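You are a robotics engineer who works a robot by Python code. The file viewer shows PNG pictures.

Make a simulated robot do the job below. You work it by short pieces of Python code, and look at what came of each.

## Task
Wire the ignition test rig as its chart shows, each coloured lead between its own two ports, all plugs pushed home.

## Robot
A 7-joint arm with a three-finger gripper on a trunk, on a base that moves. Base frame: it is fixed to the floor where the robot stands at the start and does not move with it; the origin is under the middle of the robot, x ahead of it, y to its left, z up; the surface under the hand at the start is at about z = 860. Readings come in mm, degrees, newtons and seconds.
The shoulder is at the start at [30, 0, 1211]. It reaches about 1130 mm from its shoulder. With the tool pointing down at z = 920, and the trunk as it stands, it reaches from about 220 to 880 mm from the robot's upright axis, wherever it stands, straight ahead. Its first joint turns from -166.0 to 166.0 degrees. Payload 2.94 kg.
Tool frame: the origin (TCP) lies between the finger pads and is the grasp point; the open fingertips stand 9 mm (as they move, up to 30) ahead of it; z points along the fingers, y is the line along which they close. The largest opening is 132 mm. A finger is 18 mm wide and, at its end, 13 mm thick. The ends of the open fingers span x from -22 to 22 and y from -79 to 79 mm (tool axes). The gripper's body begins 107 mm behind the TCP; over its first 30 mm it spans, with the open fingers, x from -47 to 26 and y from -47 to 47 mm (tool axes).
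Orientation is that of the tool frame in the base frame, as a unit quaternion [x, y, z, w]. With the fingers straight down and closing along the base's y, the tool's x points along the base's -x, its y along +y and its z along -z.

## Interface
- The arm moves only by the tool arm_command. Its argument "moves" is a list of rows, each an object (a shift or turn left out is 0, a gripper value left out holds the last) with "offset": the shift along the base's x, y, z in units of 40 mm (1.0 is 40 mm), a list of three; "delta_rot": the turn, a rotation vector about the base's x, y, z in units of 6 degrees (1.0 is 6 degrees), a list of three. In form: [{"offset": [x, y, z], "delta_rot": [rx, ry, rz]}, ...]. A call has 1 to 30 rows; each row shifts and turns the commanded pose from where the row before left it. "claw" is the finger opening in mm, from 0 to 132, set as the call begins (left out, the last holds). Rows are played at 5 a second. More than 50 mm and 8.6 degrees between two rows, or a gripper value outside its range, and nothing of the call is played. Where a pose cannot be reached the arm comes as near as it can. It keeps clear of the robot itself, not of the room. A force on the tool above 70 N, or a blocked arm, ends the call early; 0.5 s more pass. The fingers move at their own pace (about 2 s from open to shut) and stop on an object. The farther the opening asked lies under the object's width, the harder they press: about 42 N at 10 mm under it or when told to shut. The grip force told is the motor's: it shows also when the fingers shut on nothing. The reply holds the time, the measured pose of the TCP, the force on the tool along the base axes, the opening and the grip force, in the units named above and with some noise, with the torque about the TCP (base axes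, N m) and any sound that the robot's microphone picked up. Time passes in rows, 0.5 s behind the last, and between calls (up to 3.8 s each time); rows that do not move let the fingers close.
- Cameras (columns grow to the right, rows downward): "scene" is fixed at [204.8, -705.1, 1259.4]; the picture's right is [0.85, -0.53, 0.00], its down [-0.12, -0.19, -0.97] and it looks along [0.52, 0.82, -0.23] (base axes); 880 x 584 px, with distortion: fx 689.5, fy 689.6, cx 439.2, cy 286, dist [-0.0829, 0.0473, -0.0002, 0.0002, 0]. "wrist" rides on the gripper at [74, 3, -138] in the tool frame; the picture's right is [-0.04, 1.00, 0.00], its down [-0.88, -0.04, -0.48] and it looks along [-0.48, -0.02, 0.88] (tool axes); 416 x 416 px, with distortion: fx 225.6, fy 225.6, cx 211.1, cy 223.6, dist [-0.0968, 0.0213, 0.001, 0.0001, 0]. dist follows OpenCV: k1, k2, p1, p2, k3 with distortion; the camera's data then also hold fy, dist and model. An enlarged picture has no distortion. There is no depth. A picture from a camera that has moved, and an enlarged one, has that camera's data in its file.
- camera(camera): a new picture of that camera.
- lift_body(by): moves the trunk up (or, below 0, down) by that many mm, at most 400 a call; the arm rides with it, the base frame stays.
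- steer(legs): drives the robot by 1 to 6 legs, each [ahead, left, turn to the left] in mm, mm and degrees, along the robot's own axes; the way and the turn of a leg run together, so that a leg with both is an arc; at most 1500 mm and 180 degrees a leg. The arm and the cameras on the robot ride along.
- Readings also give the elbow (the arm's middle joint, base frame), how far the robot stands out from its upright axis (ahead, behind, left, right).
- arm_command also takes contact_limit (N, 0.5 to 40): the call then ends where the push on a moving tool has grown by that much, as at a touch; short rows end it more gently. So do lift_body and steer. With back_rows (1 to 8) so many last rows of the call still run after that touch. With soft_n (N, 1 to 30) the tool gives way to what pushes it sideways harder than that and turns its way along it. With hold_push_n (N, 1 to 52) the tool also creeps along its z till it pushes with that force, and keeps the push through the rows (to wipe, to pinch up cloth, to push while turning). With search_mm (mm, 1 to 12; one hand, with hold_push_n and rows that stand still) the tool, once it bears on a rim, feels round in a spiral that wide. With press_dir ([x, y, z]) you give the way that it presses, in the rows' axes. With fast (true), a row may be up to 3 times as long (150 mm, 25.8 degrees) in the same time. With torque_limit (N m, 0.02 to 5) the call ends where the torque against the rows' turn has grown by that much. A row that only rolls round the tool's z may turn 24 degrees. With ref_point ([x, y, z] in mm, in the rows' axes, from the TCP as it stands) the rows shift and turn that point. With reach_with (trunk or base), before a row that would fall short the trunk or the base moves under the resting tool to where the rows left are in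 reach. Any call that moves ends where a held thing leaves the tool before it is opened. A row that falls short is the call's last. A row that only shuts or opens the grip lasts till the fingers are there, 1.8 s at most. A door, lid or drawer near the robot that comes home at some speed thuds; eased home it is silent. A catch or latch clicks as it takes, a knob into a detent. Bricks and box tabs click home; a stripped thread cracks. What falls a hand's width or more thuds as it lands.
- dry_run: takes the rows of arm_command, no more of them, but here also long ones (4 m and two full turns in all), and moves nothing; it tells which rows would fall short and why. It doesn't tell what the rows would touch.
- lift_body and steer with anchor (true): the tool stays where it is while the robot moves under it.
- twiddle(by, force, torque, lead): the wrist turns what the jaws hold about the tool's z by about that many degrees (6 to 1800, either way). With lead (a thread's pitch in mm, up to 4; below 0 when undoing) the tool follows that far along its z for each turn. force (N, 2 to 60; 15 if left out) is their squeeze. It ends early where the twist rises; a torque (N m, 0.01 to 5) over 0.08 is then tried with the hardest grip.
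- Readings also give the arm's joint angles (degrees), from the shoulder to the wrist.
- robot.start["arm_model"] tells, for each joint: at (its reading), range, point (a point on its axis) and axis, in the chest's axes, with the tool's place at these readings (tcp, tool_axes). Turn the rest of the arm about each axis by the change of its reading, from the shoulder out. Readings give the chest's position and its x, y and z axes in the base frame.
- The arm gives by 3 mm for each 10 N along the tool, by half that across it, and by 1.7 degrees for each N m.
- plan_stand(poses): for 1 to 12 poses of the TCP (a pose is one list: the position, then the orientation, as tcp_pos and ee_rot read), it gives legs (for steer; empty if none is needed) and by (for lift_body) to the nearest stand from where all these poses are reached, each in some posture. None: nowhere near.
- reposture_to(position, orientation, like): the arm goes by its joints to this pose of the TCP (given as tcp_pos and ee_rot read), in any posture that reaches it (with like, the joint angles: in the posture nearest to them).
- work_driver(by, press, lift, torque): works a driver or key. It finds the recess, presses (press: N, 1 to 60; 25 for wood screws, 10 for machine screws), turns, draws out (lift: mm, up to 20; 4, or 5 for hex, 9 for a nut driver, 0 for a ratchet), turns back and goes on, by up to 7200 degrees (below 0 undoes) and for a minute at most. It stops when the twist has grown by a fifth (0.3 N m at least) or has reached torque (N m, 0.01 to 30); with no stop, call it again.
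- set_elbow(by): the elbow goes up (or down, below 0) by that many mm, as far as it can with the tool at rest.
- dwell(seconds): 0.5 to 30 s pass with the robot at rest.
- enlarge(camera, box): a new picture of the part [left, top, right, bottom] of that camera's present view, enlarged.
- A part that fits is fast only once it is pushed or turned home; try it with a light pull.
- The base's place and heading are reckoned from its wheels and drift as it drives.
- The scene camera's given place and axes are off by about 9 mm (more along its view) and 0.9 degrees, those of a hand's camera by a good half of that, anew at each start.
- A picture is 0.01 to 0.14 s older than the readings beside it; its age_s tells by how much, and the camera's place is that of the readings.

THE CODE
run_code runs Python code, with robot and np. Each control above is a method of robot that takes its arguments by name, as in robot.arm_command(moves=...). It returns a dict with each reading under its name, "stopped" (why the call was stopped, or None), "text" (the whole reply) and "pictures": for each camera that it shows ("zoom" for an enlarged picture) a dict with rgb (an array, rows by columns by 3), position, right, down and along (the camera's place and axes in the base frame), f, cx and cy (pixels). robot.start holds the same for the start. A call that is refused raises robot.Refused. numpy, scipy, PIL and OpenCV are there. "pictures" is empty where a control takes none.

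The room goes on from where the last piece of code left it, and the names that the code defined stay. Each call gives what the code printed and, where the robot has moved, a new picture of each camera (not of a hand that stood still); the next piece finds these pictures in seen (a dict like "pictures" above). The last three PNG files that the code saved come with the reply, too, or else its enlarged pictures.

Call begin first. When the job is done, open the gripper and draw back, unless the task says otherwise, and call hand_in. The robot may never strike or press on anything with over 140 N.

Request:
begin()

```text
The code runs in /workdir/runs/start0.
time_s: 0.0
tcp_pos: [518.3, 3.1, 1319.1]
ee_rot: [0.0, 1.0, -0.001, 0.0]
force: [0.2, -0.4, 0.3]
torque: [-0.01, 0.0, 0.04]
finger_gap: 132.0
finger_force: 0.0
joint angles: [-0.2, -0.9, 10.0, 95.0, 0.0, 75.8, 0.2]
elbow: [103.2, 0.1, 1650.3]
trunk travel left (down, up): [-275.0, 265.0]
robot x, y, heading: [-0.9, 0.6, 0.1]
stands out: [566.0, 270.0, 276.0, 270.0]
chest position: [3.5, 1.6, 1210.2]
chest axes: [[1.0, 0.0, -0.0034], [0.0, 1.0, -0.001], [0.0034, 0.001, 1.0]]
at 0 s; pictures: scene, wrist
```

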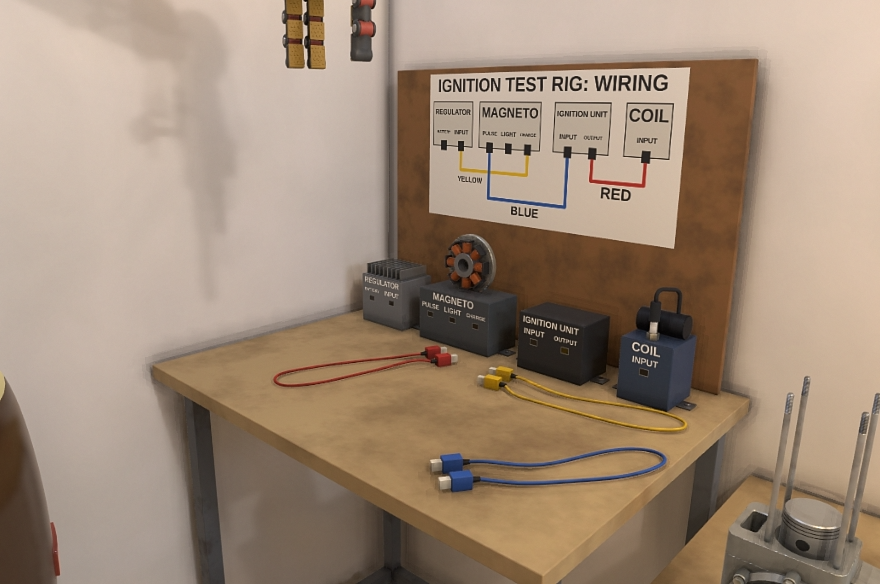

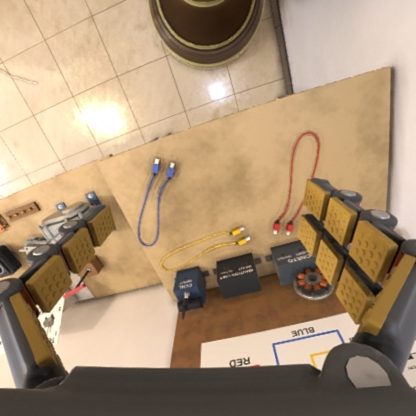

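```python
from PIL import Image
import cv2
print(robot.start.keys())
print(robot.start['arm_model'])
for k,v in robot.start['pictures'].items(): print(k,{a:b for a,b in v.items() if a!='rgb'})
def save(p,name): Image.fromarray(p['rgb']).save(name)
r=robot.enlarge(camera='scene',box=[410,55,710,255]); save(r['pictures']['zoom'],'a.png'); print(r['pictures']['zoom']['rgb'].shape, r['text'])
r=robot.enlarge(camera='scene',box=[350,255,530,375]); save(r['pictures']['zoom'],'b.png')
r=robot.enlarge(camera='scene',box=[510,285,710,415]); save(r['pictures']['zoom'],'c.png')
print({a:b for a,b in r['pictures']['zoom'].items() if a!='rgb'})
```

```text
dict_keys(['stopped', 'text', 'time_s', 'tcp_pos', 'ee_rot', 'force', 'torque', 'finger_gap', 'finger_force', 'joint angles', 'elbow', 'trunk travel left (down, up)', 'robot x, y, heading', 'stands out', 'chest position', 'chest axes', 'pictures', 'arm_model'])
{'at': [-0.23, -0.91, 10.03, 94.96, -0.01, 75.79, 0.23], 'range': [[-164.0, 164.0], [-84.0, 118.0], [-26.0, 95.0], [2.0, 147.0], [-164.0, 164.0], [-115.0, 115.0], [-172.0, 172.0]], 'point': [[26.5, -1.0, -176.8], [25.9, -1.2, 1.2], [21.5, -1.4, 224.7], [97.2, -1.3, 439.2], [235.5, -0.7, 447.8], [508.0, 0.4, 380.5], [508.4, 0.5, 310.5]], 'axis': [[0.0034, 0.001, -1.0], [-0.004, 1.0, 0.0009], [-0.004, 1.0, 0.0009], [-0.004, 1.0, 0.0009], [0.9708, 0.0041, -0.2399], [-0.004, 1.0, 0.0008], [0.0058, 0.0009, -1.0]], 'slides': [False, False, False, False, False, False, False], 'tcp': [509.5, 0.6, 112.5], 'tool_axes': [[-1.0, 0.0, -0.0058], [0.0, 1.0, 0.0009], [0.0058, 0.0009, -1.0]]}
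scene {'position': array([ 204.8, -705.1, 1259.4]), 'right': array([ 0.846 , -0.5332,  0.    ]), 'down': array([-0.1205, -0.1912, -0.9741]), 'along': array([ 0.5194,  0.8241, -0.2261]), 'f': 689.5, 'cx': 439.2, 'cy': 286.0, 'fy': 689.6, 'dist': array([-0.0829,  0.0473, -0.0002,  0.0002,  0.    ]), 'model': 'radial', 'age_s': 0.095}
wrist {'position': array([ 445.8,    6.9, 1456.8]), 'right': array([ 0.0435,  0.9991, -0.0017]), 'down': array([ 0.8792, -0.0374,  0.475 ]), 'along': array([ 0.4745, -0.0222, -0.88  ]), 'f': 225.6, 'cx': 211.1, 'cy': 223.6, 'fy': 225.6, 'dist': array([-0.0968,  0.0213,  0.001 ,  0.0001,  0.    ]), 'model': 'radial', 'age_s': 0.111}
(580, 880, 3) 2.84 times; it has an f, cx and cy of its own
{'position': array([ 204.8, -705.1, 1259.4]), 'right': array([ 0.846 , -0.5332,  0.    ]), 'down': array([-0.1205, -0.1912, -0.9741]), 'along': array([ 0.5194,  0.8241, -0.2261]), 'f': 2977.3, 'cx': -306.1, 'cy': 9.7, 'age_s': 0.095}
at 0 s; pictures: a.png, b.png, c.png
```

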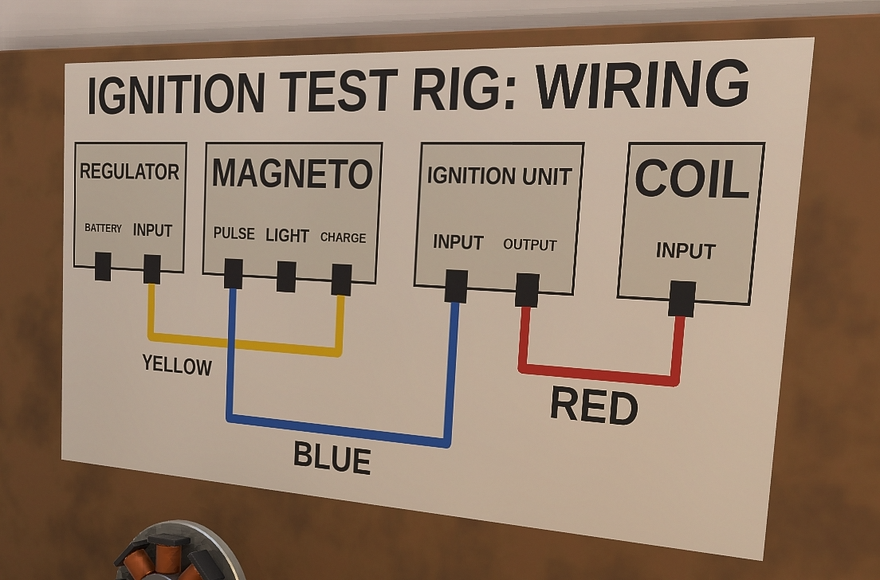

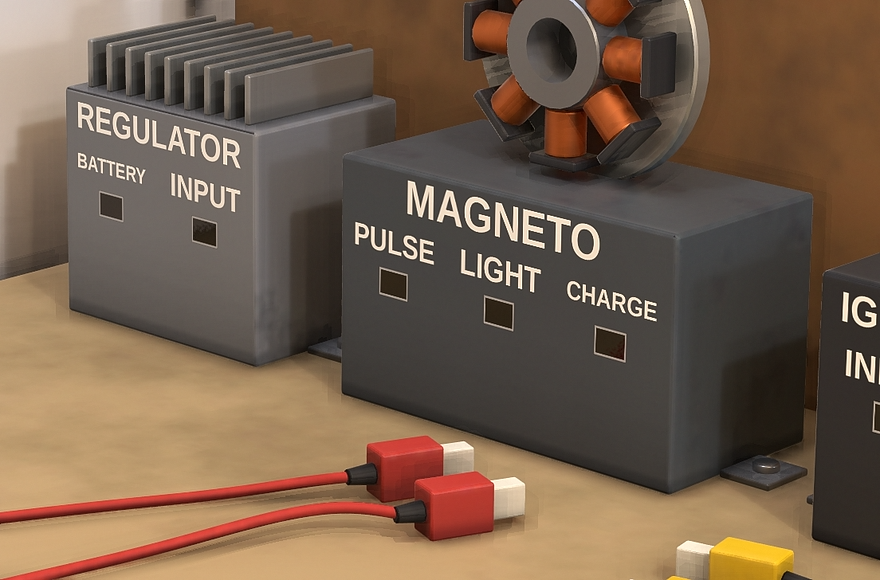

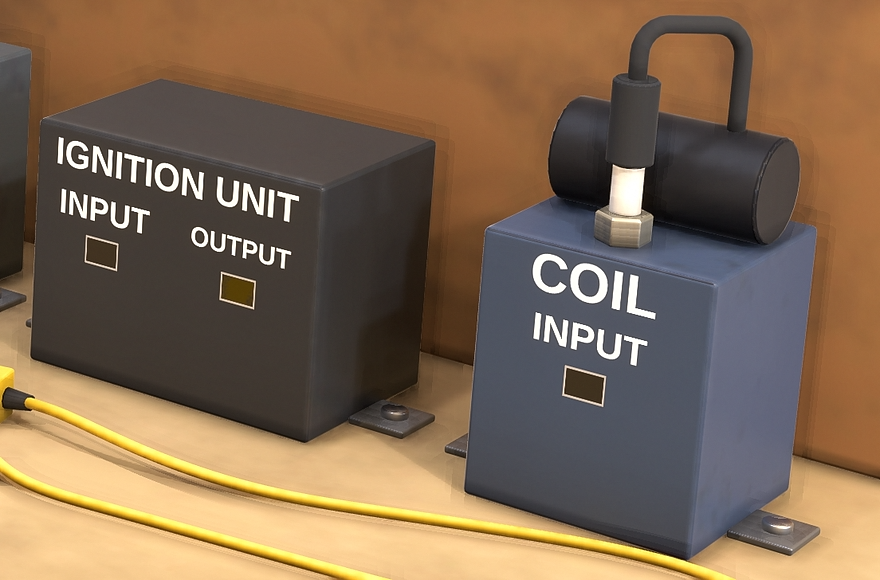

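```python
r=robot.enlarge(camera='scene',box=[410,430,510,500]); save(r['pictures']['zoom'],'a.png')
r=robot.enlarge(camera='scene',box=[410,330,530,410]); save(r['pictures']['zoom'],'b.png')
r=robot.enlarge(camera='wrist',box=[120,110,340,330]); save(r['pictures']['zoom'],'c.png')
print({a:b for a,b in r['pictures']['zoom'].items() if a!='rgb'}, r['pictures']['zoom']['rgb'].shape)
```

```text
{'position': array([ 445.8,    6.9, 1456.8]), 'right': array([ 0.0435,  0.9991, -0.0017]), 'down': array([ 0.8792, -0.0374,  0.475 ]), 'along': array([ 0.4745, -0.0222, -0.88  ]), 'f': 404.3, 'cx': 170.9, 'cy': 215.5, 'age_s': 0.111} (416, 416, 3)
at 0 s; pictures: a.png, b.png, c.png
```

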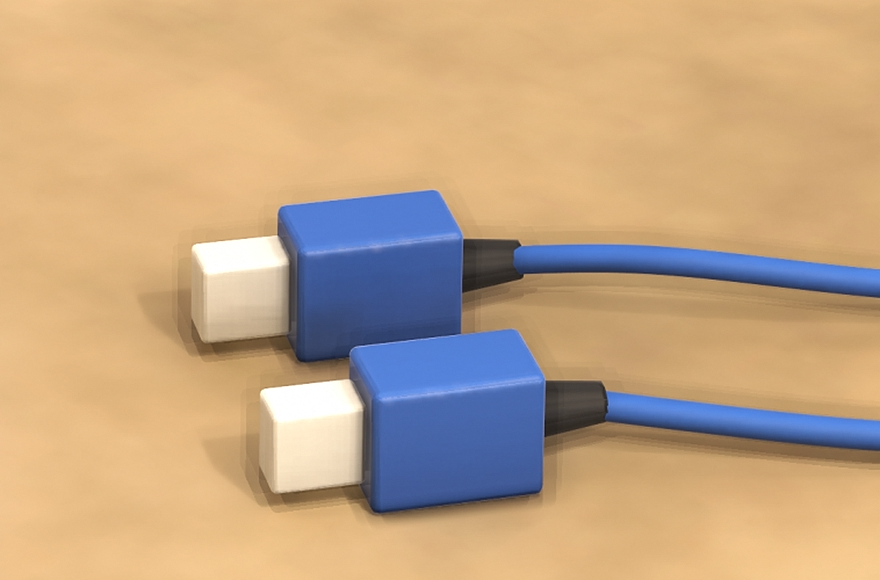

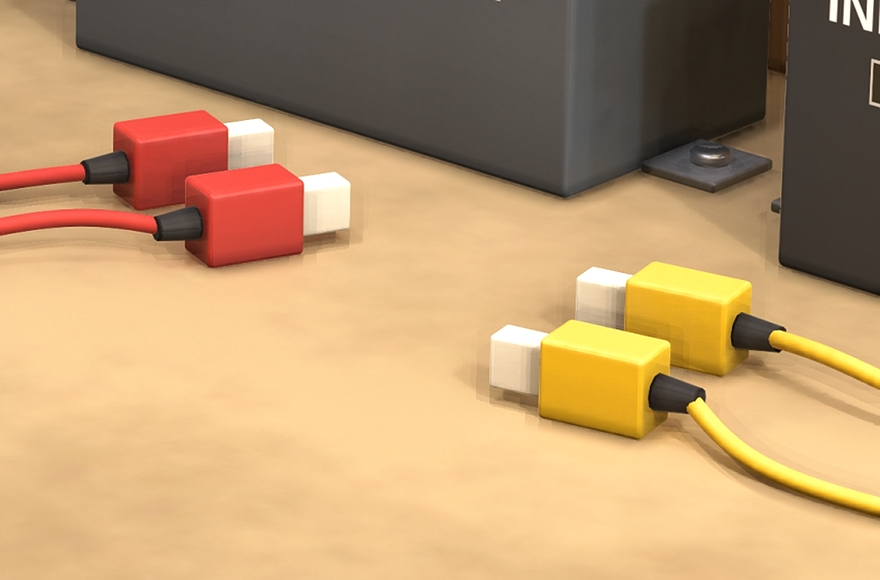

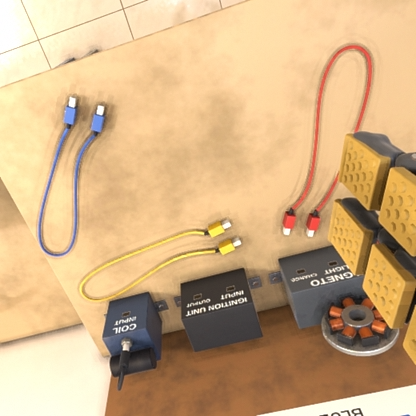

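```python
from scipy.spatial.transform import Rotation as Rot
np.set_printoptions(precision=2,suppress=True,linewidth=150)
def ray(p,u,v):
    fx=p['f']; fy=p.get('fy',fx)
    if p.get('dist') is not None:
        K=np.array([[fx,0,p['cx']],[0,fy,p['cy']],[0,0,1.]])
        x,y=cv2.undistortPoints(np.array([[[u,v]]],float),K,np.array(p['dist'],float))[0,0]
    else: x=(u-p['cx'])/fx; y=(v-p['cy'])/fy
    d=x*np.array(p['right'])+y*np.array(p['down'])+np.array(p['along'])
    return np.array(p['position'],float),d/np.linalg.norm(d)
def onz(p,u,v,z):
    o,d=ray(p,u,v); return o+d*(z-o[2])/d[2]
def proj(p,X):
    X=np.array(X,float)-p['position']; c=np.array([X@p['right'],X@p['down'],X@p['along']])
    x,y=c[0]/c[2],c[1]/c[2]
    if p.get('dist') is not None:
        k1,k2,p1,p2,k3=p['dist']; r2=x*x+y*y; k=1+k1*r2+k2*r2*r2+k3*r2**3
        x,y=x*k+2*p1*x*y+p2*(r2+2*x*x), y*k+p1*(r2+2*y*y)+2*p2*x*y
    return np.array([p['f']*x+p['cx'],p.get('fy',p['f'])*y+p['cy']])
def tri(obs):
    A=np.zeros((3,3));b=np.zeros(3); R=[ray(*o) for o in obs]
    for o,d in R:
        M=np.eye(3)-np.outer(d,d);A+=M;b+=M@o
    X=np.linalg.solve(A,b)
    return X,np.array([np.linalg.norm(np.cross(X-o,d)) for o,d in R])
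S=robot.start['pictures']['scene'];W=robot.start['pictures']['wrist']
Z0=r['pictures']['zoom']
for n,s,w in [('blue far',(452,462),(99,121)),('blue near',(461,481),(70,116)),('red near',(443,359),(290,220)),('red far',(433,351),(314,222)),('yel near',(492,382),(215,230)),('yel far',(504,373),(226,247)),('coil',(644,372),(122,313)),('ig out',(564,351),(198,285)),('ig in',(533,342),(231,288))]:
    print(n,tri([(S,*s),(Z0,*w)]),onz(S,*s,869),onz(Z0,*w,869))
for n,s in [('table corners',(151,366)),('',(541,570)),('',(750,402)),('coil bl',(617,398)),('coil br',(668,411)),('ig bl',(518,367)),('ig br',(580,385)),('mag bl',(419,335)),('mag br',(487,356)),('reg bl',(363,318)),('reg br',(402,330))]:
    print(n,onz(S,*s,860))
```

```text
blue far (array([ 598.46, -104.26,  885.4 ]), array([2.08, 2.08])) [618.32 -77.69 869.  ] [ 600.81 -106.5   869.  ]
blue near (array([ 587.39, -143.64,  883.95]), array([0.59, 0.59])) [ 601.88 -121.34  869.  ] [ 591.66 -147.85  869.  ]
red near (array([767.63, 180.72, 894.68]), array([2.44, 2.44])) [810.93 244.35 869.  ] [779.66 189.38 869.  ]
red far (array([771.92, 218.47, 896.71]), array([2.61, 2.61])) [819.17 290.41 869.  ] [785.18 229.66 869.  ]
yel near (array([780.42,  62.7 , 891.92]), array([0.32, 0.32])) [816.84 110.77 869.  ] [793.64  65.08 869.  ]
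yel far (array([814.75,  80.58, 892.93]), array([1.71, 1.71])) [857.42 132.95 869.  ] [828.45  84.31 869.  ]
coil (array([918.86, -99.3 , 928.62]), array([2.33, 2.33])) [1053.22   12.08  869.  ] [ 969.09 -109.9   869.  ]
ig out (array([876.12,  27.88, 926.52]), array([11.19, 11.19])) [1016.48  164.91  869.  ] [908.52  35.12 869.  ]
ig in (array([872.38,  85.06, 930.34]), array([3.17, 3.17])) [1003.72  235.66  869.  ] [917.94  95.33 869.  ]
table corners [376.32 499.35 860.  ]
 [ 580.55 -286.11  860.  ]
 [1106.28 -149.08  860.  ]
coil bl [950.18 -27.19 860.  ]
coil br [ 975.78 -102.89  860.  ]
ig bl [910.49 162.82 860.  ]
ig br [940.76  43.34 860.  ]
mag bl [862.05 412.07 860.  ]
mag br [899.99 237.98 860.  ]
reg bl [823.25 581.61 860.  ]
reg br [850.44 459.57 860.  ]
at 0 s; pictures: none, as the robot has not moved
```

```python
st=robot.start
def upd(r):
    global st
    st=r; return r
def pos(): return np.array(st['tcp_pos'],float)
def rot(): return Rot.from_quat(st['ee_rot'])
def brief(r=None):
    r=r or st
    print('t',r['time_s'],'pos',r['tcp_pos'],'q',r['ee_rot'],'F',r['force'],'T',r['torque'],'gap',r['finger_gap'],r['finger_force'],'stop',r['stopped'],'J',r['joint angles'])
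R0=Rot.from_quat([0,1,0,0])
def ori(yaw,tilt=0,roll=0):
    # yaw: heading of tool -x ; tilt: fingers lean forward along heading
    return Rot.from_euler('z',yaw,degrees=True)*Rot.from_euler('x',roll,degrees=True)*Rot.from_euler('y',-tilt,degrees=True)*R0
def rows(dp,dr=(0,0,0),step=30,rstep=6,n=None):
    dp=np.array(dp,float);dr=np.array(dr,float)
    n=n or max(1,int(np.ceil(max(np.linalg.norm(dp)/step,np.linalg.norm(dr)/rstep))))
    return [{'offset':(dp/n/40).tolist(),'delta_rot':(dr/n/6).tolist()} for _ in range(n)]
Z=[{'offset':[0,0,0],'delta_rot':[0,0,0]}]
def cmd(mv,**k):
    return upd(robot.arm_command(moves=mv,**k))
def plan(p,R=None,step=30,rstep=6):
    dp=np.array(p,float)-pos(); dr=np.zeros(3) if R is None else np.degrees((R*rot().inv()).as_rotvec())
    return rows(dp,dr,step,rstep)
def go(p,R=None,step=30,rstep=6,fix=0,**k):
    mv=plan(p,R,step,rstep)
    while mv:
        r=cmd(mv[:29]+(Z if len(mv)<=29 else []),**k); mv=mv[29:]
        if r['stopped']: print('STOPPED',r['stopped']); return r
    for i in range(fix):
        r=cmd(plan(p,R)+Z,**k)
    return r
r=go([620,20,1050],ori(15),claw=20)
print(r['text'])
r=cmd(Z*5); brief()
print(r['pictures'].keys())
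S=robot.camera(camera='scene')['pictures']['scene']
c=proj(S,pos());print(c)
r=robot.enlarge(camera='scene',box=[int(c[0]-180),int(c[1]-200),int(c[0]+180),int(c[1]+40)]); save(r['pictures']['zoom'],'a.png')
```

```text
time_s: 3.5
tcp_pos: [620.7, 17.9, 1047.2]
ee_rot: [-0.131, 0.991, 0.001, 0.002]
force: [1.0, 0.6, 1.1]
torque: [-0.01, 0.01, -0.03]
finger_gap: 20.0
finger_force: 0.0
joint angles: [-1.6, 18.7, 22.2, 91.1, 0.2, 47.6, -13.6]
elbow: [279.5, 7.7, 1563.8]
joints allow a turn about the tool's z of: [180.0, -150.0]
trunk travel left (down, up): [-275.0, 265.0]
robot x, y, heading: [-0.9, 0.6, 0.1]
stands out: [672.0, 270.0, 276.0, 270.0]
chest position: [6.1, 0.2, 1210.7]
chest axes: [[1.0, 0.0, -0.0048], [0.0, 1.0, -0.001], [0.0048, 0.001, 1.0]]
t 4.5 pos [620.9, 18.0, 1047.0] q [-0.131, 0.991, 0.001, 0.001] F [-0.1, -0.8, 0.3] T [-0.02, -0.02, 0.01] gap 20.0 0.1 stop None J [-1.6, 18.7, 22.2, 91.1, 0.2, 47.6, -13.5]
dict_keys([])
[412.32 300.83]
at 5 s; pictures: scene, wrist, a.png
```

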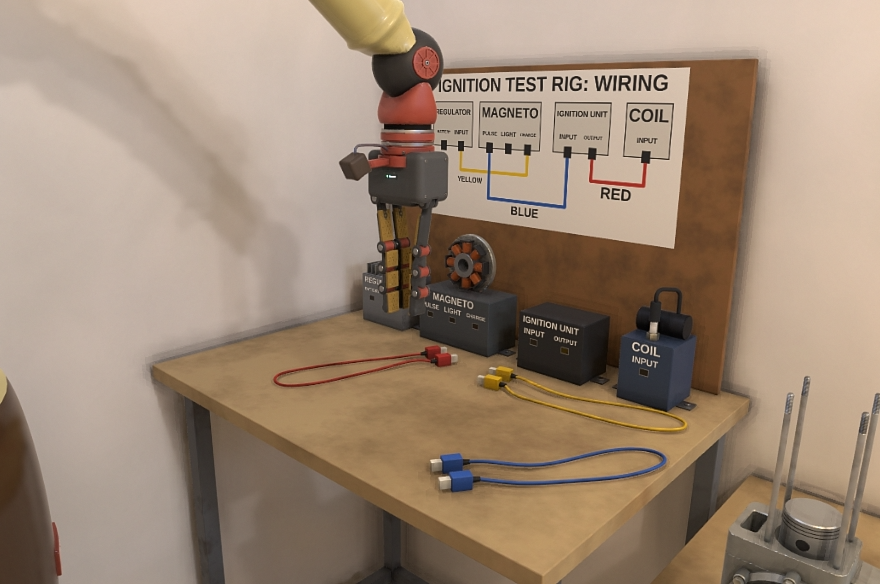

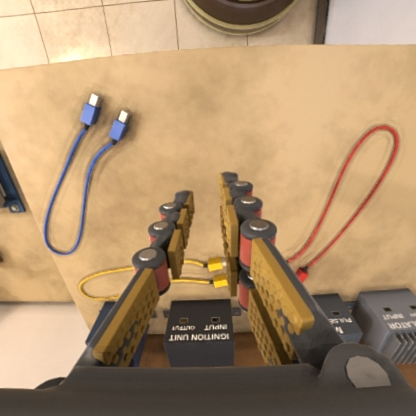

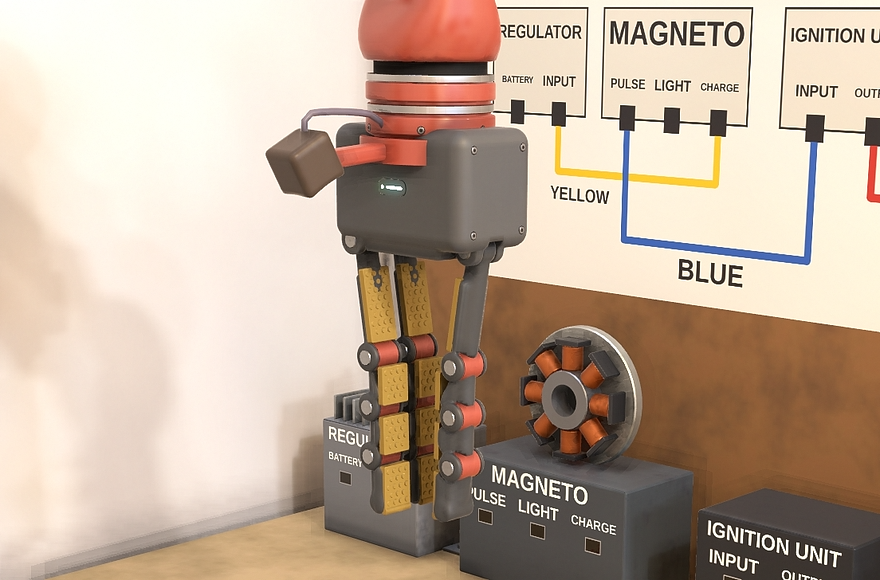

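```python
go([540,40,1080],ori(15),claw=132)
r=upd(robot.steer(legs=[[135,-20,0]])); print(r['text'])
for p,R in [([860,-110,915],ori(15)),([760,400,915],ori(15)),([590,-130,885],ori(170)),([790,70,885],ori(110))]:
    print(robot.dry_run(moves=[{'offset':((np.array(p)-pos())/40).tolist(),'delta_rot':(np.degrees((R*rot().inv()).as_rotvec())/6).tolist()}])['text'])
```

```text
time_s: 8.0
tcp_pos: [674.5, 16.1, 1085.0]
ee_rot: [-0.128, 0.992, -0.002, -0.002]
force: [0.5, 0.1, -0.6]
torque: [-0.01, -0.01, 0.02]
finger_gap: 132.0
finger_force: 0.0
joint angles: [-4.5, 6.5, 23.6, 102.7, -0.3, 47.1, -10.3]
elbow: [340.0, -10.6, 1605.2]
trunk travel left (down, up): [-275.0, 265.0]
robot x, y, heading: [138.8, -21.9, -0.5]
stands out: [592.0, 292.0, 277.0, 270.0]
chest position: [141.5, -18.3, 1209.8]
chest axes: [[1.0, -0.0056, -0.0031], [0.0056, 1.0, -0.0013], [0.0031, 0.0013, 1.0]]
every row is in reach
every row is in reach
would fall short: row 1 (row 1: joint 7 at its end (1 is at the shoulder); short by 17.0 mm and 10.0 degrees; another posture of the arm reaches the last pose; with reach_with the robot looks for a place from which the rows are in reach)
every row is in reach
at 8 s; pictures: scene, wrist
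```

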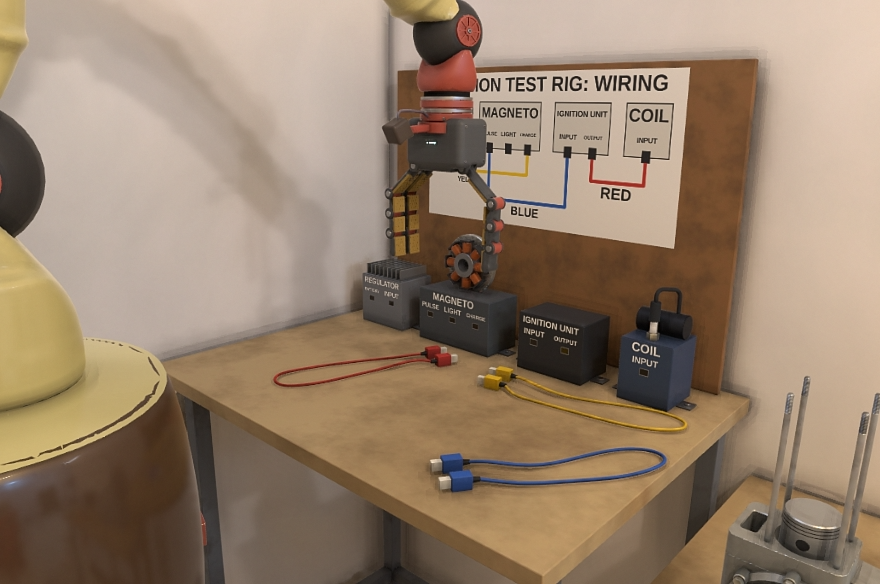

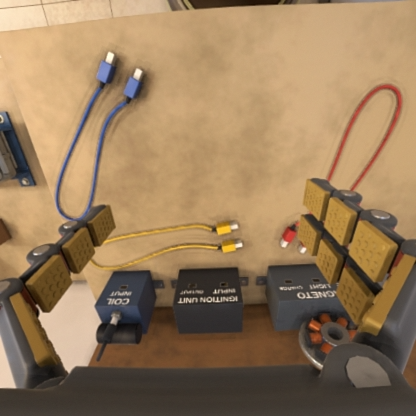

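```python
def NL(n,l,z,a=15):
    a=np.radians(a); return np.array([n*np.cos(a)-l*np.sin(a),n*np.sin(a)+l*np.cos(a),z])
def toNL(p,a=15):
    a=np.radians(a); return np.array([p[0]*np.cos(a)+p[1]*np.sin(a),-p[0]*np.sin(a)+p[1]*np.cos(a),p[2]])
def wr():
    r=robot.camera(camera='wrist'); p=r['pictures']['wrist']; p['tcp']=pos(); p['R']=rot(); return p
def zoom(cam,c,h,w=None):
    w=w or h
    W_,H_=(416,416) if cam=='wrist' else (880,584)
    x0=int(round(min(max(c[0]-w,0),W_-2*w)));y0=int(round(min(max(c[1]-h,0),H_-2*h)))
    p=robot.enlarge(camera=cam,box=[x0,y0,x0+2*w,y0+2*h])['pictures']['zoom']; p['tcp']=pos(); p['R']=rot(); return p
def mont(ps,name,cols=None,scale=1):
    ims=[p['rgb'] if isinstance(p,dict) else p for p in ps]
    cols=cols or len(ims)
    h=max(i.shape[0] for i in ims);w=max(i.shape[1] for i in ims)
    M=np.zeros((h*int(np.ceil(len(ims)/cols)),w*cols,3),np.uint8)
    for k,i in enumerate(ims): M[(k//cols)*h:(k//cols)*h+i.shape[0],(k%cols)*w:(k%cols)*w+i.shape[1]]=i
    if scale!=1: M=cv2.resize(M,None,fx=scale,fy=scale,interpolation=cv2.INTER_CUBIC)
    Image.fromarray(M).save(name)
go(NL(790,-170,950),ori(15,15),fix=1); cmd(Z*3); brief()
w=wr()
print(robot.camera(camera='wrist').keys())
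zs=[zoom('wrist',proj(w,X),35) for X in [(872,85,925),(880,30,925),(780,62,885),(815,80,885)]]
mont(zs,'a.png',2)
```

```text
t 11.3 pos [806.8, 40.9, 950.5] q [-0.13, 0.983, 0.016, 0.131] F [-0.7, -0.3, 0.2] T [0.0, 0.01, -0.02] gap 132.1 0.1 stop None J [-4.6, 22.7, 29.9, 90.9, 7.2, 21.3, -17.1]
dict_keys(['stopped', 'text', 'taken', 'pictures'])
at 11 s; pictures: scene, wrist, a.png
```

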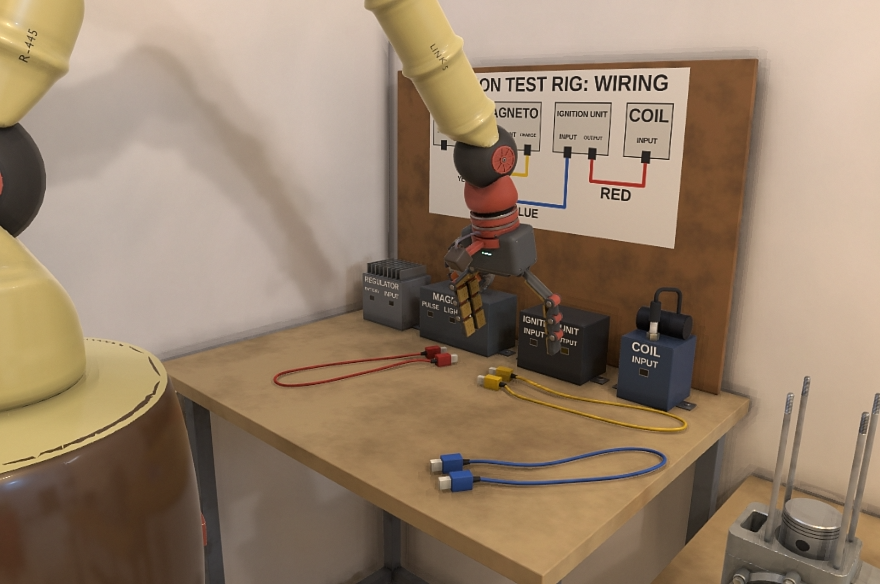

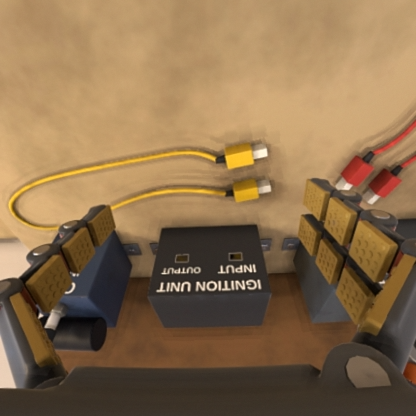

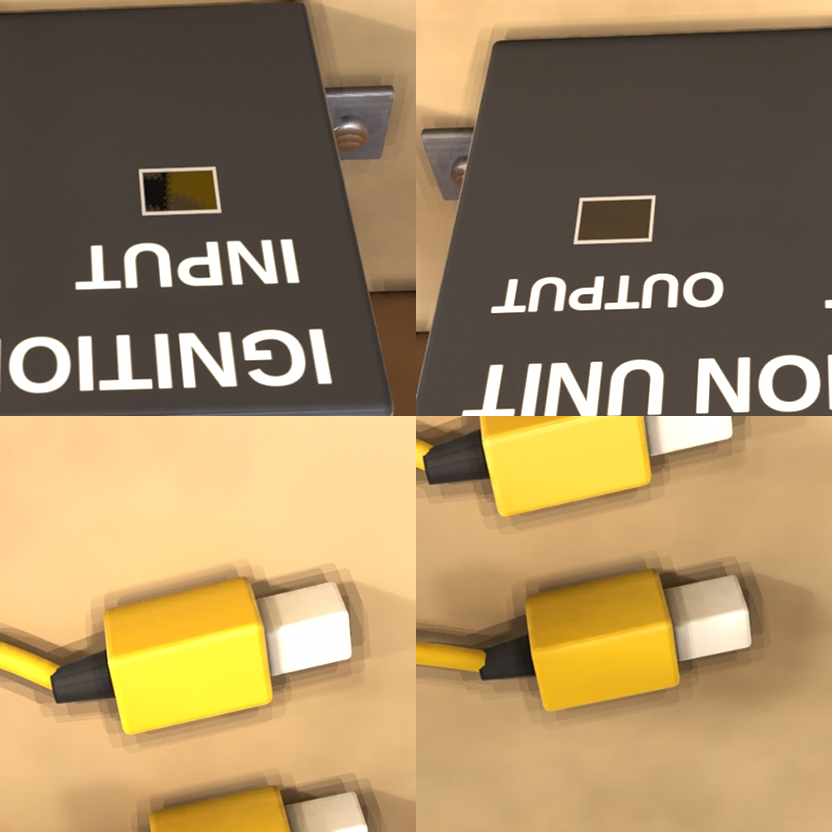

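```python
def quads(p,amin=400):
    g=p['rgb'].astype(float).min(axis=2)
    g=cv2.GaussianBlur(g,(0,0),0.7)
    th=cv2.morphologyEx(g.astype(np.uint8),cv2.MORPH_TOPHAT,np.ones((11,11),np.uint8))
    out=[]
    b=(th>28).astype(np.uint8)
    cs,hi=cv2.findContours(b,cv2.RETR_CCOMP,cv2.CHAIN_APPROX_NONE)
    if hi is None: return out
    for c,h in zip(cs,hi[0]):
        if h[3]<0: continue
        A=cv2.contourArea(c)
        if A<amin: continue
        ap=cv2.approxPolyDP(c,0.03*cv2.arcLength(c,True),True)[:,0].astype(float)
        if len(ap)!=4 or abs(cv2.contourArea(ap.astype(np.float32))/A-1)>0.12: continue
        from scipy.ndimage import map_coordinates
        cen=ap.mean(0); L=[]
        for i in range(4):
            a,b_=ap[i],ap[(i+1)%4]; d=(b_-a)/np.linalg.norm(b_-a); nn=np.array([-d[1],d[0]])
            if nn@(a-cen)<0: nn=-nn
            P=[]
            for t in np.linspace(.15,.85,15):
                s=np.linspace(-4,8,49); pts=a+(b_-a)*t+s[:,None]*nn
                v=map_coordinates(g,[pts[:,1],pts[:,0]],order=1)
                base=max(v[:4].mean(),v[-4:].mean()); wgt=np.clip(v-(base+0.4*(v.max()-base)),0,None)
                if wgt.sum()>0: P.append((pts*wgt[:,None]).sum(0)/wgt.sum())
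            if len(P)<5: break
            vx,vy,x0,y0=cv2.fitLine(np.array(P,np.float32),cv2.DIST_HUBER,0,.01,.01).ravel()
            L.append(np.cross([x0,y0,1],[x0+vx,y0+vy,1]))
        if len(L)<4: continue
        q=np.array([np.cross(L[i-1],L[i]) for i in range(4)]); q=q[:,:2]/q[:,2:]
        out.append(q)
    return out
def qc(q):
    h=np.c_[q,np.ones(4)]; c=np.cross(np.cross(h[0],h[2]),np.cross(h[1],h[3])); return c[:2]/c[2]
for z in zs[:2]:
    for q in quads(z): print(q,qc(q))
def onn(p,u,v,n0,a=15):
    o,d=ray(p,u,v); nn=NL(1,0,0,a); return o+d*(n0-o@nn)/(d@nn)
for z in zs[:2]:
    for q in quads(z): print([toNL(onn(z,*c,865)) for c in q])
print({k:v for k,v in w.items() if k!='rgb'})
print(rot().inv().apply(w['position']-pos()), rot().inv().apply([w['right'],w['down'],w['along']])*100)
```

```text
[[213.56 167.81]
 [219.14 210.65]
 [143.46 213.32]
 [140.02 170.39]] [179.02 190.23]
[[237.38 196.6 ]
 [233.63 239.47]
 [158.99 241.99]
 [164.79 198.98]] [198.76 218.96]
[array([ 865.  , -141.46,  916.95]), array([ 865.  , -141.48,  926.22]), array([ 865.  , -154.32,  926.29]), array([ 865. , -154.3,  917. ])]
[array([ 865.  , -195.69,  917.16]), array([ 865.  , -195.73,  926.4 ]), array([ 865.  , -208.49,  926.44]), array([ 865.  , -208.47,  917.17])]
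{'position': array([ 702.9,   16.4, 1063. ]), 'right': array([-0.22,  0.98,  0.01]), 'down': array([0.71, 0.15, 0.69]), 'along': array([ 0.67,  0.16, -0.72]), 'f': 225.6, 'cx': 211.1, 'cy': 223.6, 'fy': 225.6, 'dist': array([-0.1 ,  0.02,  0.  ,  0.  ,  0.  ]), 'model': 'radial', 'age_s': 0.112, 'tcp': array([806.8,  40.9, 950.5]), 'R': Rotation.from_matrix(array([[-0.93, -0.26,  0.25],
                            [-0.25,  0.97,  0.07],
                            [-0.26, -0.  , -0.97]]))}
[  73.56    3.02 -136.5 ] [[ -4.34  99.91   0.14]
 [-87.81  -3.74 -47.71]
 [-47.65  -2.19  87.89]]
at 11 s; pictures: none, as the robot has not moved
```

```python
ports={'igin':NL(865,-148,921.5),'igout':NL(865,-202,921.5)}
OBS=[]
def look(names,h=35,keep=True):
    w=wr(); zs=[]
    for n in names:
        c=proj(w,ports[n])
        if not(10<c[0]<406 and 10<c[1]<406): continue
        z=zoom('wrist',c,h); zs.append(z)
        Q=quads(z); e=proj(z,ports[n])
        Q=[q for q in Q if 0.5<cv2.contourArea(q.astype(np.float32))/cv2.contourArea(np.array([proj(z,ports[n]+NL(0,a,b)) for a,b in [(-6.4,-4.6),(6.4,-4.6),(6.4,4.6),(-6.4,4.6)]],np.float32))<1.7]
        if not Q: print(n,'none'); continue
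        q=min(Q,key=lambda q:np.linalg.norm(qc(q)-e))
        print(n,'off px',qc(q)-e,toNL(onn(z,*qc(q),toNL(ports[n])[0])))
        if keep: OBS.append((n,z,q))
    return w,zs
look(['igin','igout'])
YV=[]
allz=[]
for p,R in [(NL(800,-175,925),ori(15,38)),(NL(790,-175,950),ori(50,20)),(NL(790,-175,950),ori(-20,20)),(NL(800,-175,935),ori(15,0)),(NL(780,-120,960),ori(15,10,15)),(NL(780,-230,960),ori(15,10,-15))]:
    go(p,R); cmd(Z*3); brief()
    w,zs=look(['igin','igout']); allz+=zs[:1]
    YV.append(zoom('wrist',proj(w,(783,64,882)),40))
mont(allz,'a.png',3);mont(YV,'b.png',3)
```

```text
igin off px [0.54 0.52] [ 865.   -147.91  921.6 ]
igout off px [-0.83  1.25] [ 865.   -202.12  921.75]
t 13.7 pos [818.1, 38.1, 924.2] q [-0.124, 0.938, 0.042, 0.322] F [0.8, 0.4, 0.5] T [0.02, 0.01, -0.01] gap 131.8 0.1 stop None J [-2.1, -10.1, 86.0, 63.5, 69.0, 8.8, -79.3]
igin off px [ -8.8  -44.66] [ 865.   -148.83  913.68]
igout off px [-10.7  -44.12] [ 865.   -203.94  913.73]
t 16.8 pos [807.8, 35.2, 950.3] q [-0.413, 0.894, 0.076, 0.157] F [0.2, -0.1, 0.2] T [0.02, 0.01, -0.01] gap 132.0 0.1 stop None J [1.4, 10.0, 53.9, 71.6, 28.7, 34.8, -73.8]
igin off px [-49.99 -14.27] [ 865.   -157.91  921.99]
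igout off px [-57.94 -15.02] [ 865.   -211.45  922.32]
t 20.9 pos [809.8, 32.8, 951.2] q [0.167, 0.97, -0.033, 0.171] F [0.0, 0.4, 0.4] T [-0.02, -0.01, -0.04] gap 131.7 0.1 stop None J [-9.1, 9.4, 50.6, 78.2, -23.0, 25.6, 47.8]
igin none
igout off px [ 39.76 -14.92] [ 865.   -193.94  921.85]
t 23.6 pos [817.0, 38.0, 935.1] q [-0.127, 0.992, 0.0, -0.002] F [-0.4, -0.1, 0.3] T [-0.03, -0.01, 0.01] gap 132.0 0.0 stop None J [-5.4, 25.3, 37.9, 69.4, 0.1, 47.2, -9.6]
igin off px [ 0.66 32.02] [ 865.   -148.8   928.29]
igout off px [-2.26 32.29] [ 865.   -201.61  928.36]
t 26.3 pos [785.0, 86.8, 958.0] q [-0.12, 0.98, 0.14, 0.072] F [-0.3, 0.1, -0.4] T [0.01, -0.01, 0.0] gap 132.0 0.2 stop None J [-3.0, 15.3, 44.4, 77.7, 27.6, 38.6, -32.4]
igin off px [ 2.63 -0.55] [ 865.   -147.55  921.56]
igout off px [2.37 0.4 ] [ 865.   -201.6   921.76]
t 28.7 pos [810.0, -18.0, 961.0] q [-0.14, 0.978, -0.118, 0.1] F [0.0, 1.3, 0.4] T [-0.02, 0.02, 0.01] gap 131.7 0.0 stop None J [-5.8, 15.1, 44.8, 78.2, -25.1, 31.8, 9.5]
igin off px [-1.75 10.26] [ 865.   -148.4   923.88]
igout off px [-5.91  9.18] [ 865.   -202.74  923.8 ]
at 29 s; pictures: scene, wrist, a.png, b.png
```

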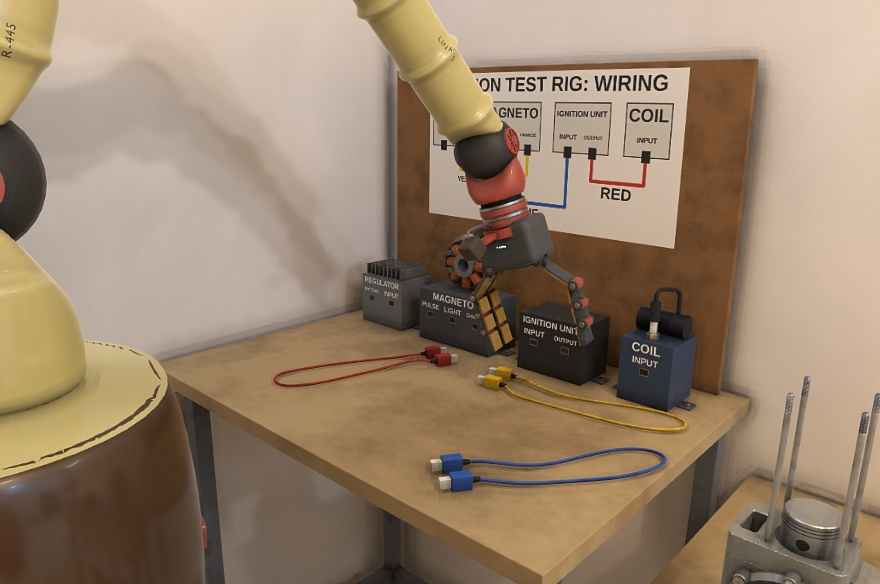

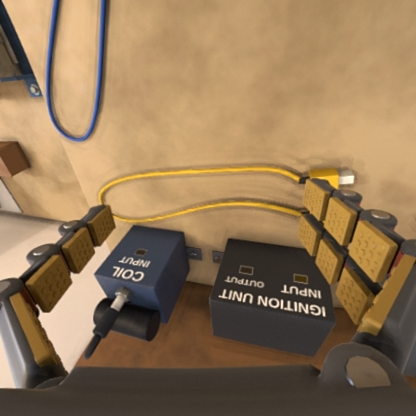

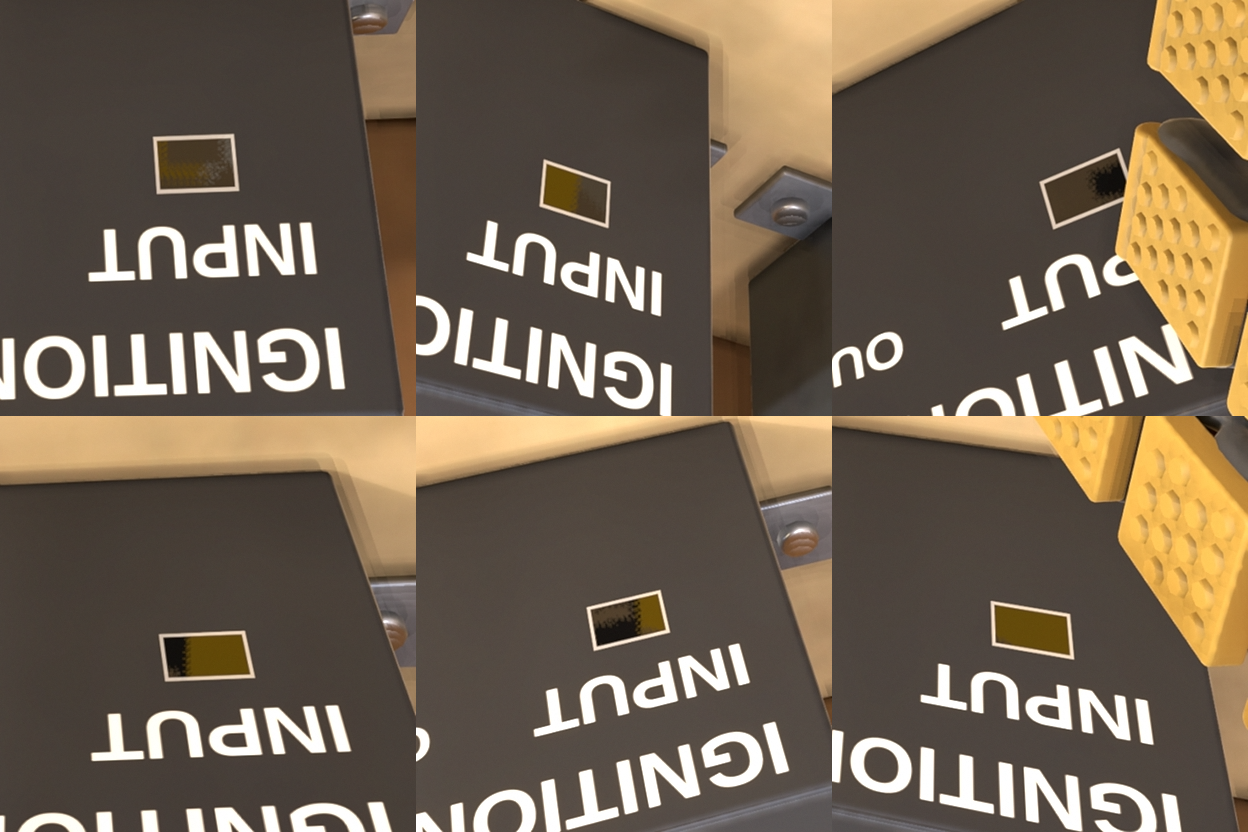

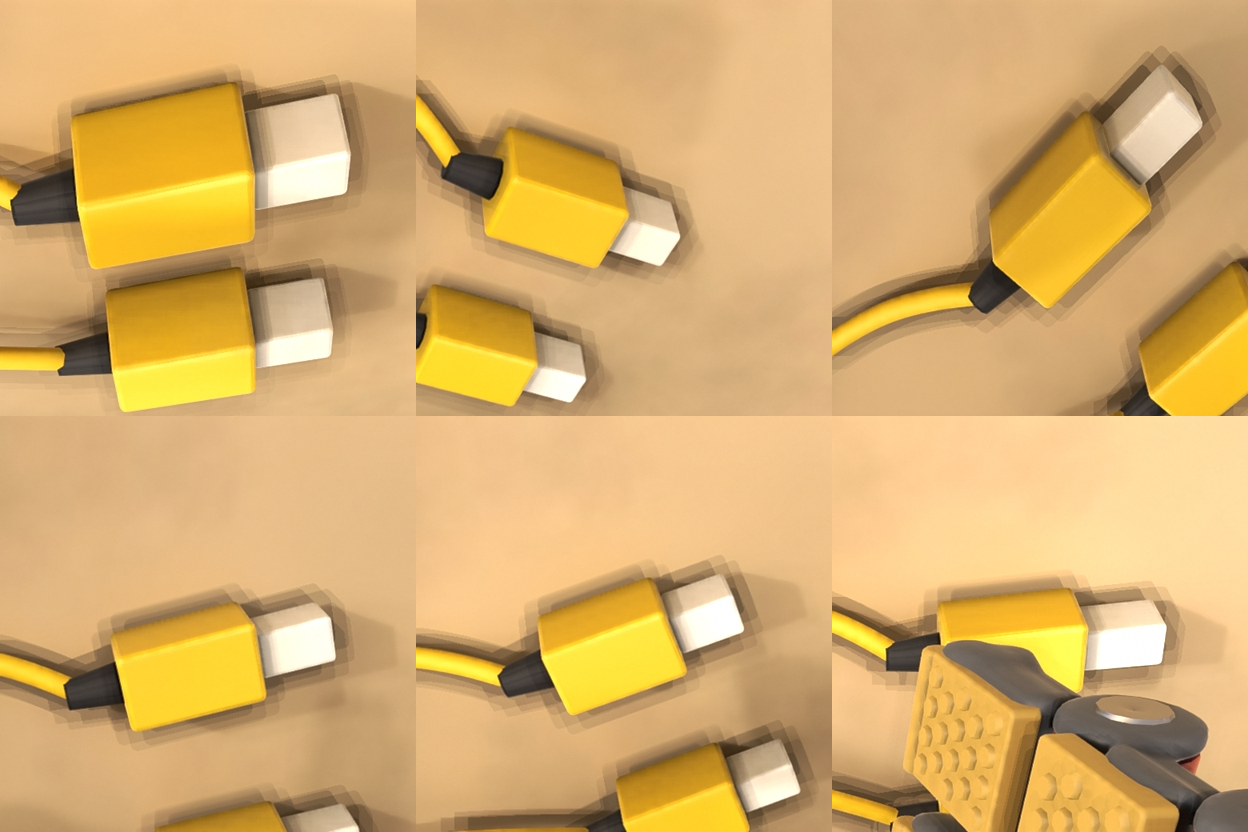

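```python
from scipy.optimize import least_squares
def camR(p): return np.array([p['right'],p['down'],p['along']]).T
for n,z,q in OBS:
    if n=='igout': print(z['R'].inv().apply(z['position']-z['tcp']), np.degrees((z['R'].inv()*Rot.from_matrix(camR(z))).as_rotvec()), repr(z['position'].tolist()), z['right'].tolist())
def corr(p,c):
    q=dict(p); M=camR(p); q['position']=p['position']+M@c[:3]; M2=M@Rot.from_rotvec(np.radians(c[3:6])).as_matrix()
    q['right'],q['down'],q['along']=M2.T; return q
def corners(P,a,w_,h_):
    return np.array([P+NL(0,i*w_/2,j*h_/2,a) for i,j in [(-1,-1),(1,-1),(1,1),(-1,1)]])
def BA(verbose=True):
    names=sorted({o[0] for o in OBS})
    def res(x):
        out=[]
        for n,z,q in OBS:
            zz=corr(z,x[:6]); i=names.index(n); P=x[9+3*i:12+3*i]
            pr=np.array([proj(zz,c) for c in corners(P,x[6],x[7],x[8])])
            best=min([np.roll(qq,k,0) for qq in (q,q[::-1]) for k in range(4)],key=lambda qq:np.abs((pr-pr.mean(0))-(qq-qq.mean(0))).sum())
            sc=np.linalg.norm(P-zz['position'])/z['f']
            e=(pr-best)*sc; m=e.mean(0)
            out+=list(m/0.3)+list(((e-m)/0.06).ravel())
        out+=list(x[:3]/4)+list(x[3:6]/0.5)
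        return np.array(out)
    x0=np.r_[np.zeros(6),15,13,9.3,np.concatenate([ports[n] for n in names])]
    s=least_squares(res,x0); x=s.x; sd=np.sqrt(np.diag(np.linalg.inv(s.jac.T@s.jac)))
    if verbose:
        print('cam',x[:6],sd[:6],'yaw,w,h',x[6:9],sd[6:9])
        for i,n in enumerate(names): print(n,x[9+3*i:12+3*i],toNL(x[9+3*i:12+3*i]),sd[9+3*i:12+3*i])
        print((s.fun[:-6].reshape(-1,10)[:,:2]*.3).T, (s.fun[:-6].reshape(-1,10)[:,2:]*.06).std())
    for i,n in enumerate(names): ports[n]=x[9+3*i:12+3*i]
    return x
X=BA(); CC=X[:6]
```

```text
[  73.56    3.02 -136.5 ] [-21.91 -23.01  90.37] [702.9, 16.4, 1063.0] [-0.2186, 0.9758, 0.0074]
[  74.39    2.75 -139.23] [-21.87 -22.89  90.44] [678.1, 3.4, 988.4] [-0.2255, 0.9739, 0.0257]
[  74.43    2.82 -138.04] [-21.96 -23.07  90.19] [730.2, -52.8, 1054.4] [-0.7364, 0.6763, 0.018]
[  75.      3.6  -138.89] [-21.87 -22.88  90.48] [700.0, 76.5, 1055.9] [0.3747, 0.9271, 0.0083]
[  74.58    3.84 -137.8 ] [-21.96 -22.83  90.4 ] [744.4, 23.0, 1073.2] [-0.21, 0.9777, 0.0014]
[  74.21    3.37 -137.  ] [-21.77 -22.64  90.49] [698.1, 34.0, 1076.1] [-0.2132, 0.9402, 0.2657]
[  73.17    3.89 -137.27] [-21.86 -22.96  90.49] [708.8, -8.3, 1078.8] [-0.2072, 0.9452, -0.2522]
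cam [ 3.36  1.09  7.72 -0.58 -0.21 -0.12] [0.59 0.92 0.44 0.18 0.12 0.09] yaw,w,h [15.32 13.65  9.81] [0.16 0.05 0.05]
igin [891.44  89.15 909.61] [ 884.13 -144.61  909.61] [0.4  0.42 0.79]
igout [906.76  33.37 909.64] [ 884.5  -202.45  909.64] [0.42 0.39 0.81]
[[-0.1  -0.23  0.77  0.96  0.33  0.19  0.1  -0.31 -0.28 -0.09 -0.36 -0.29 -0.24]
 [-0.14 -0.18 -0.31 -0.37  0.32  0.42 -0.56 -0.39 -0.36  0.56  0.67  0.07  0.11]] 0.021549717894999706
at 29 s; pictures: none, as the robot has not moved
```

```python
for i in range(5):
    r=upd(robot.dwell(seconds=0.5)); w=wr(); w2=wr()
    print(r['tcp_pos'],r['ee_rot'],r['joint angles'],w['position'],w2['position'],w['along'].tolist(),w2['along'].tolist())
# yellow plug dims
def T(obs): return tri([(corr(p,CC),u,v) for p,u,v in obs])
off=lambda k,u,v:(YV[k],u-416*(k%3),v-416*(k//3))
pts={'body rear near top':[(0,78,208),(3,120,677),(4,553,665)],
'body front near top':[(0,252,174),(3,262,646),(4,675,622)],
'body rear far top':[(0,91,268),(3,132,732),(4,573,716)],
'body front far top':[(0,254,241),(3,266,699),(4,686,673)],
'body front near bot':[(0,238,82),(3,238,602),(4,651,577)],
'nose near top':[(0,350,153),(3,333,627),(4,738,601)],
'nose far top':[(0,347,192),(3,334,659),(4,744,631)],
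'nose near bot':[(0,338,94),(3,319,603),(4,723,575)]}
for k,v in pts.items(): print(k,T([off(*a) for a in v]))
```

```text
[810.0, -18.0, 961.0] [-0.14, 0.978, -0.118, 0.1] [-5.8, 15.1, 44.8, 78.2, -25.1, 31.8, 9.5] [ 708.8   -8.3 1078.8] [ 708.8   -8.3 1078.8] [0.6539, -0.0579, -0.7543] [0.6539, -0.0579, -0.7543]
[810.0, -18.0, 961.0] [-0.14, 0.978, -0.118, 0.1] [-5.8, 15.1, 44.8, 78.2, -25.1, 31.8, 9.5] [ 708.8   -8.3 1078.8] [ 708.8   -8.3 1078.8] [0.6539, -0.0579, -0.7543] [0.6539, -0.0579, -0.7543]
[810.0, -18.0, 961.0] [-0.14, 0.978, -0.118, 0.1] [-5.8, 15.1, 44.8, 78.2, -25.1, 31.8, 9.5] [ 708.8   -8.3 1078.9] [ 708.8   -8.3 1078.9] [0.6539, -0.0579, -0.7543] [0.6539, -0.0579, -0.7543]
[810.0, -18.0, 961.0] [-0.14, 0.978, -0.118, 0.1] [-5.8, 15.1, 44.8, 78.2, -25.1, 31.8, 9.5] [ 708.8   -8.3 1078.9] [ 708.8   -8.3 1078.9] [0.6539, -0.0579, -0.7543] [0.6539, -0.0579, -0.7543]
[810.0, -18.0, 961.0] [-0.14, 0.978, -0.118, 0.1] [-5.8, 15.1, 44.8, 78.2, -25.1, 31.8, 9.5] [ 708.8   -8.3 1078.8] [ 708.8   -8.3 1078.8] [0.6539, -0.0579, -0.7543] [0.6539, -0.0579, -0.7543]
body rear near top (array([801.31,  56.38, 872.23]), array([1.07, 0.18, 0.92]))
body front near top (array([790.98,  78.73, 871.33]), array([1.06, 0.71, 0.64]))
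body rear far top (array([809.54,  60.56, 875.82]), array([0.67, 0.07, 0.61]))
body front far top (array([798.39,  81.23, 876.73]), array([0.35, 0.35, 0.33]))
body front near bot (array([786.93,  75.5 , 859.27]), array([0.41, 0.42, 0.15]))
nose near top (array([785.4 ,  90.23, 870.83]), array([0.54, 0.34, 0.29]))
nose far top (array([790.11,  91.74, 873.3 ]), array([0.2 , 0.09, 0.13]))
nose near bot (array([783.66,  88.85, 862.18]), array([0.51, 0.63, 0.13]))
at 31 s; pictures: scene, wrist
```

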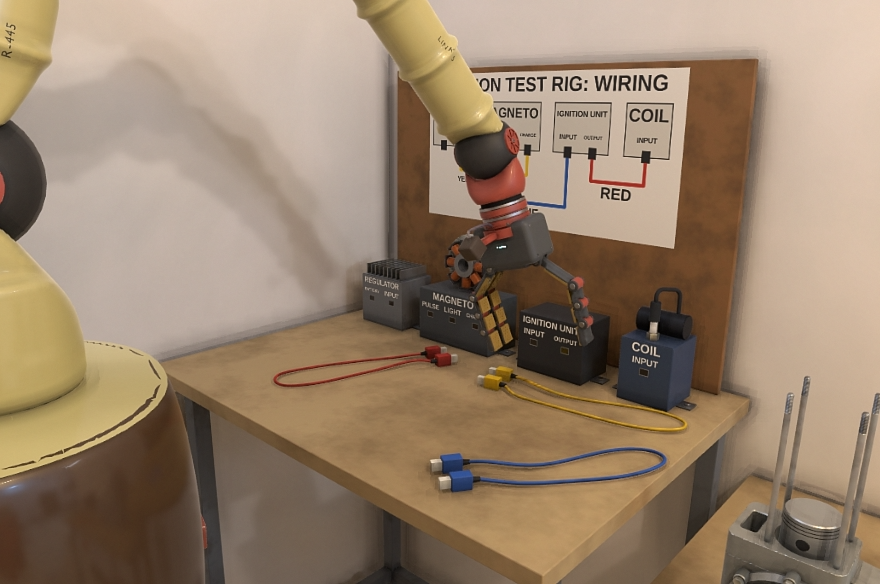

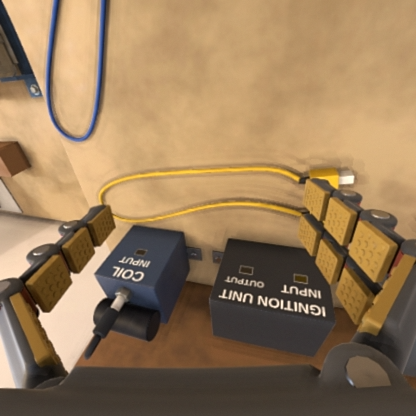

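```python
go(NL(800,-300,950),ori(15,15)); cmd(Z*3); w=wr(); W1=w
go(NL(790,-20,950),ori(15,15)); cmd(Z*3); W2=wr()
go(NL(790,150,950),ori(15,15)); cmd(Z*3); W3=wr()
mont([W1,W2,W3],'a.png')
```

```text
at 39 s; pictures: scene, wrist, a.png
```

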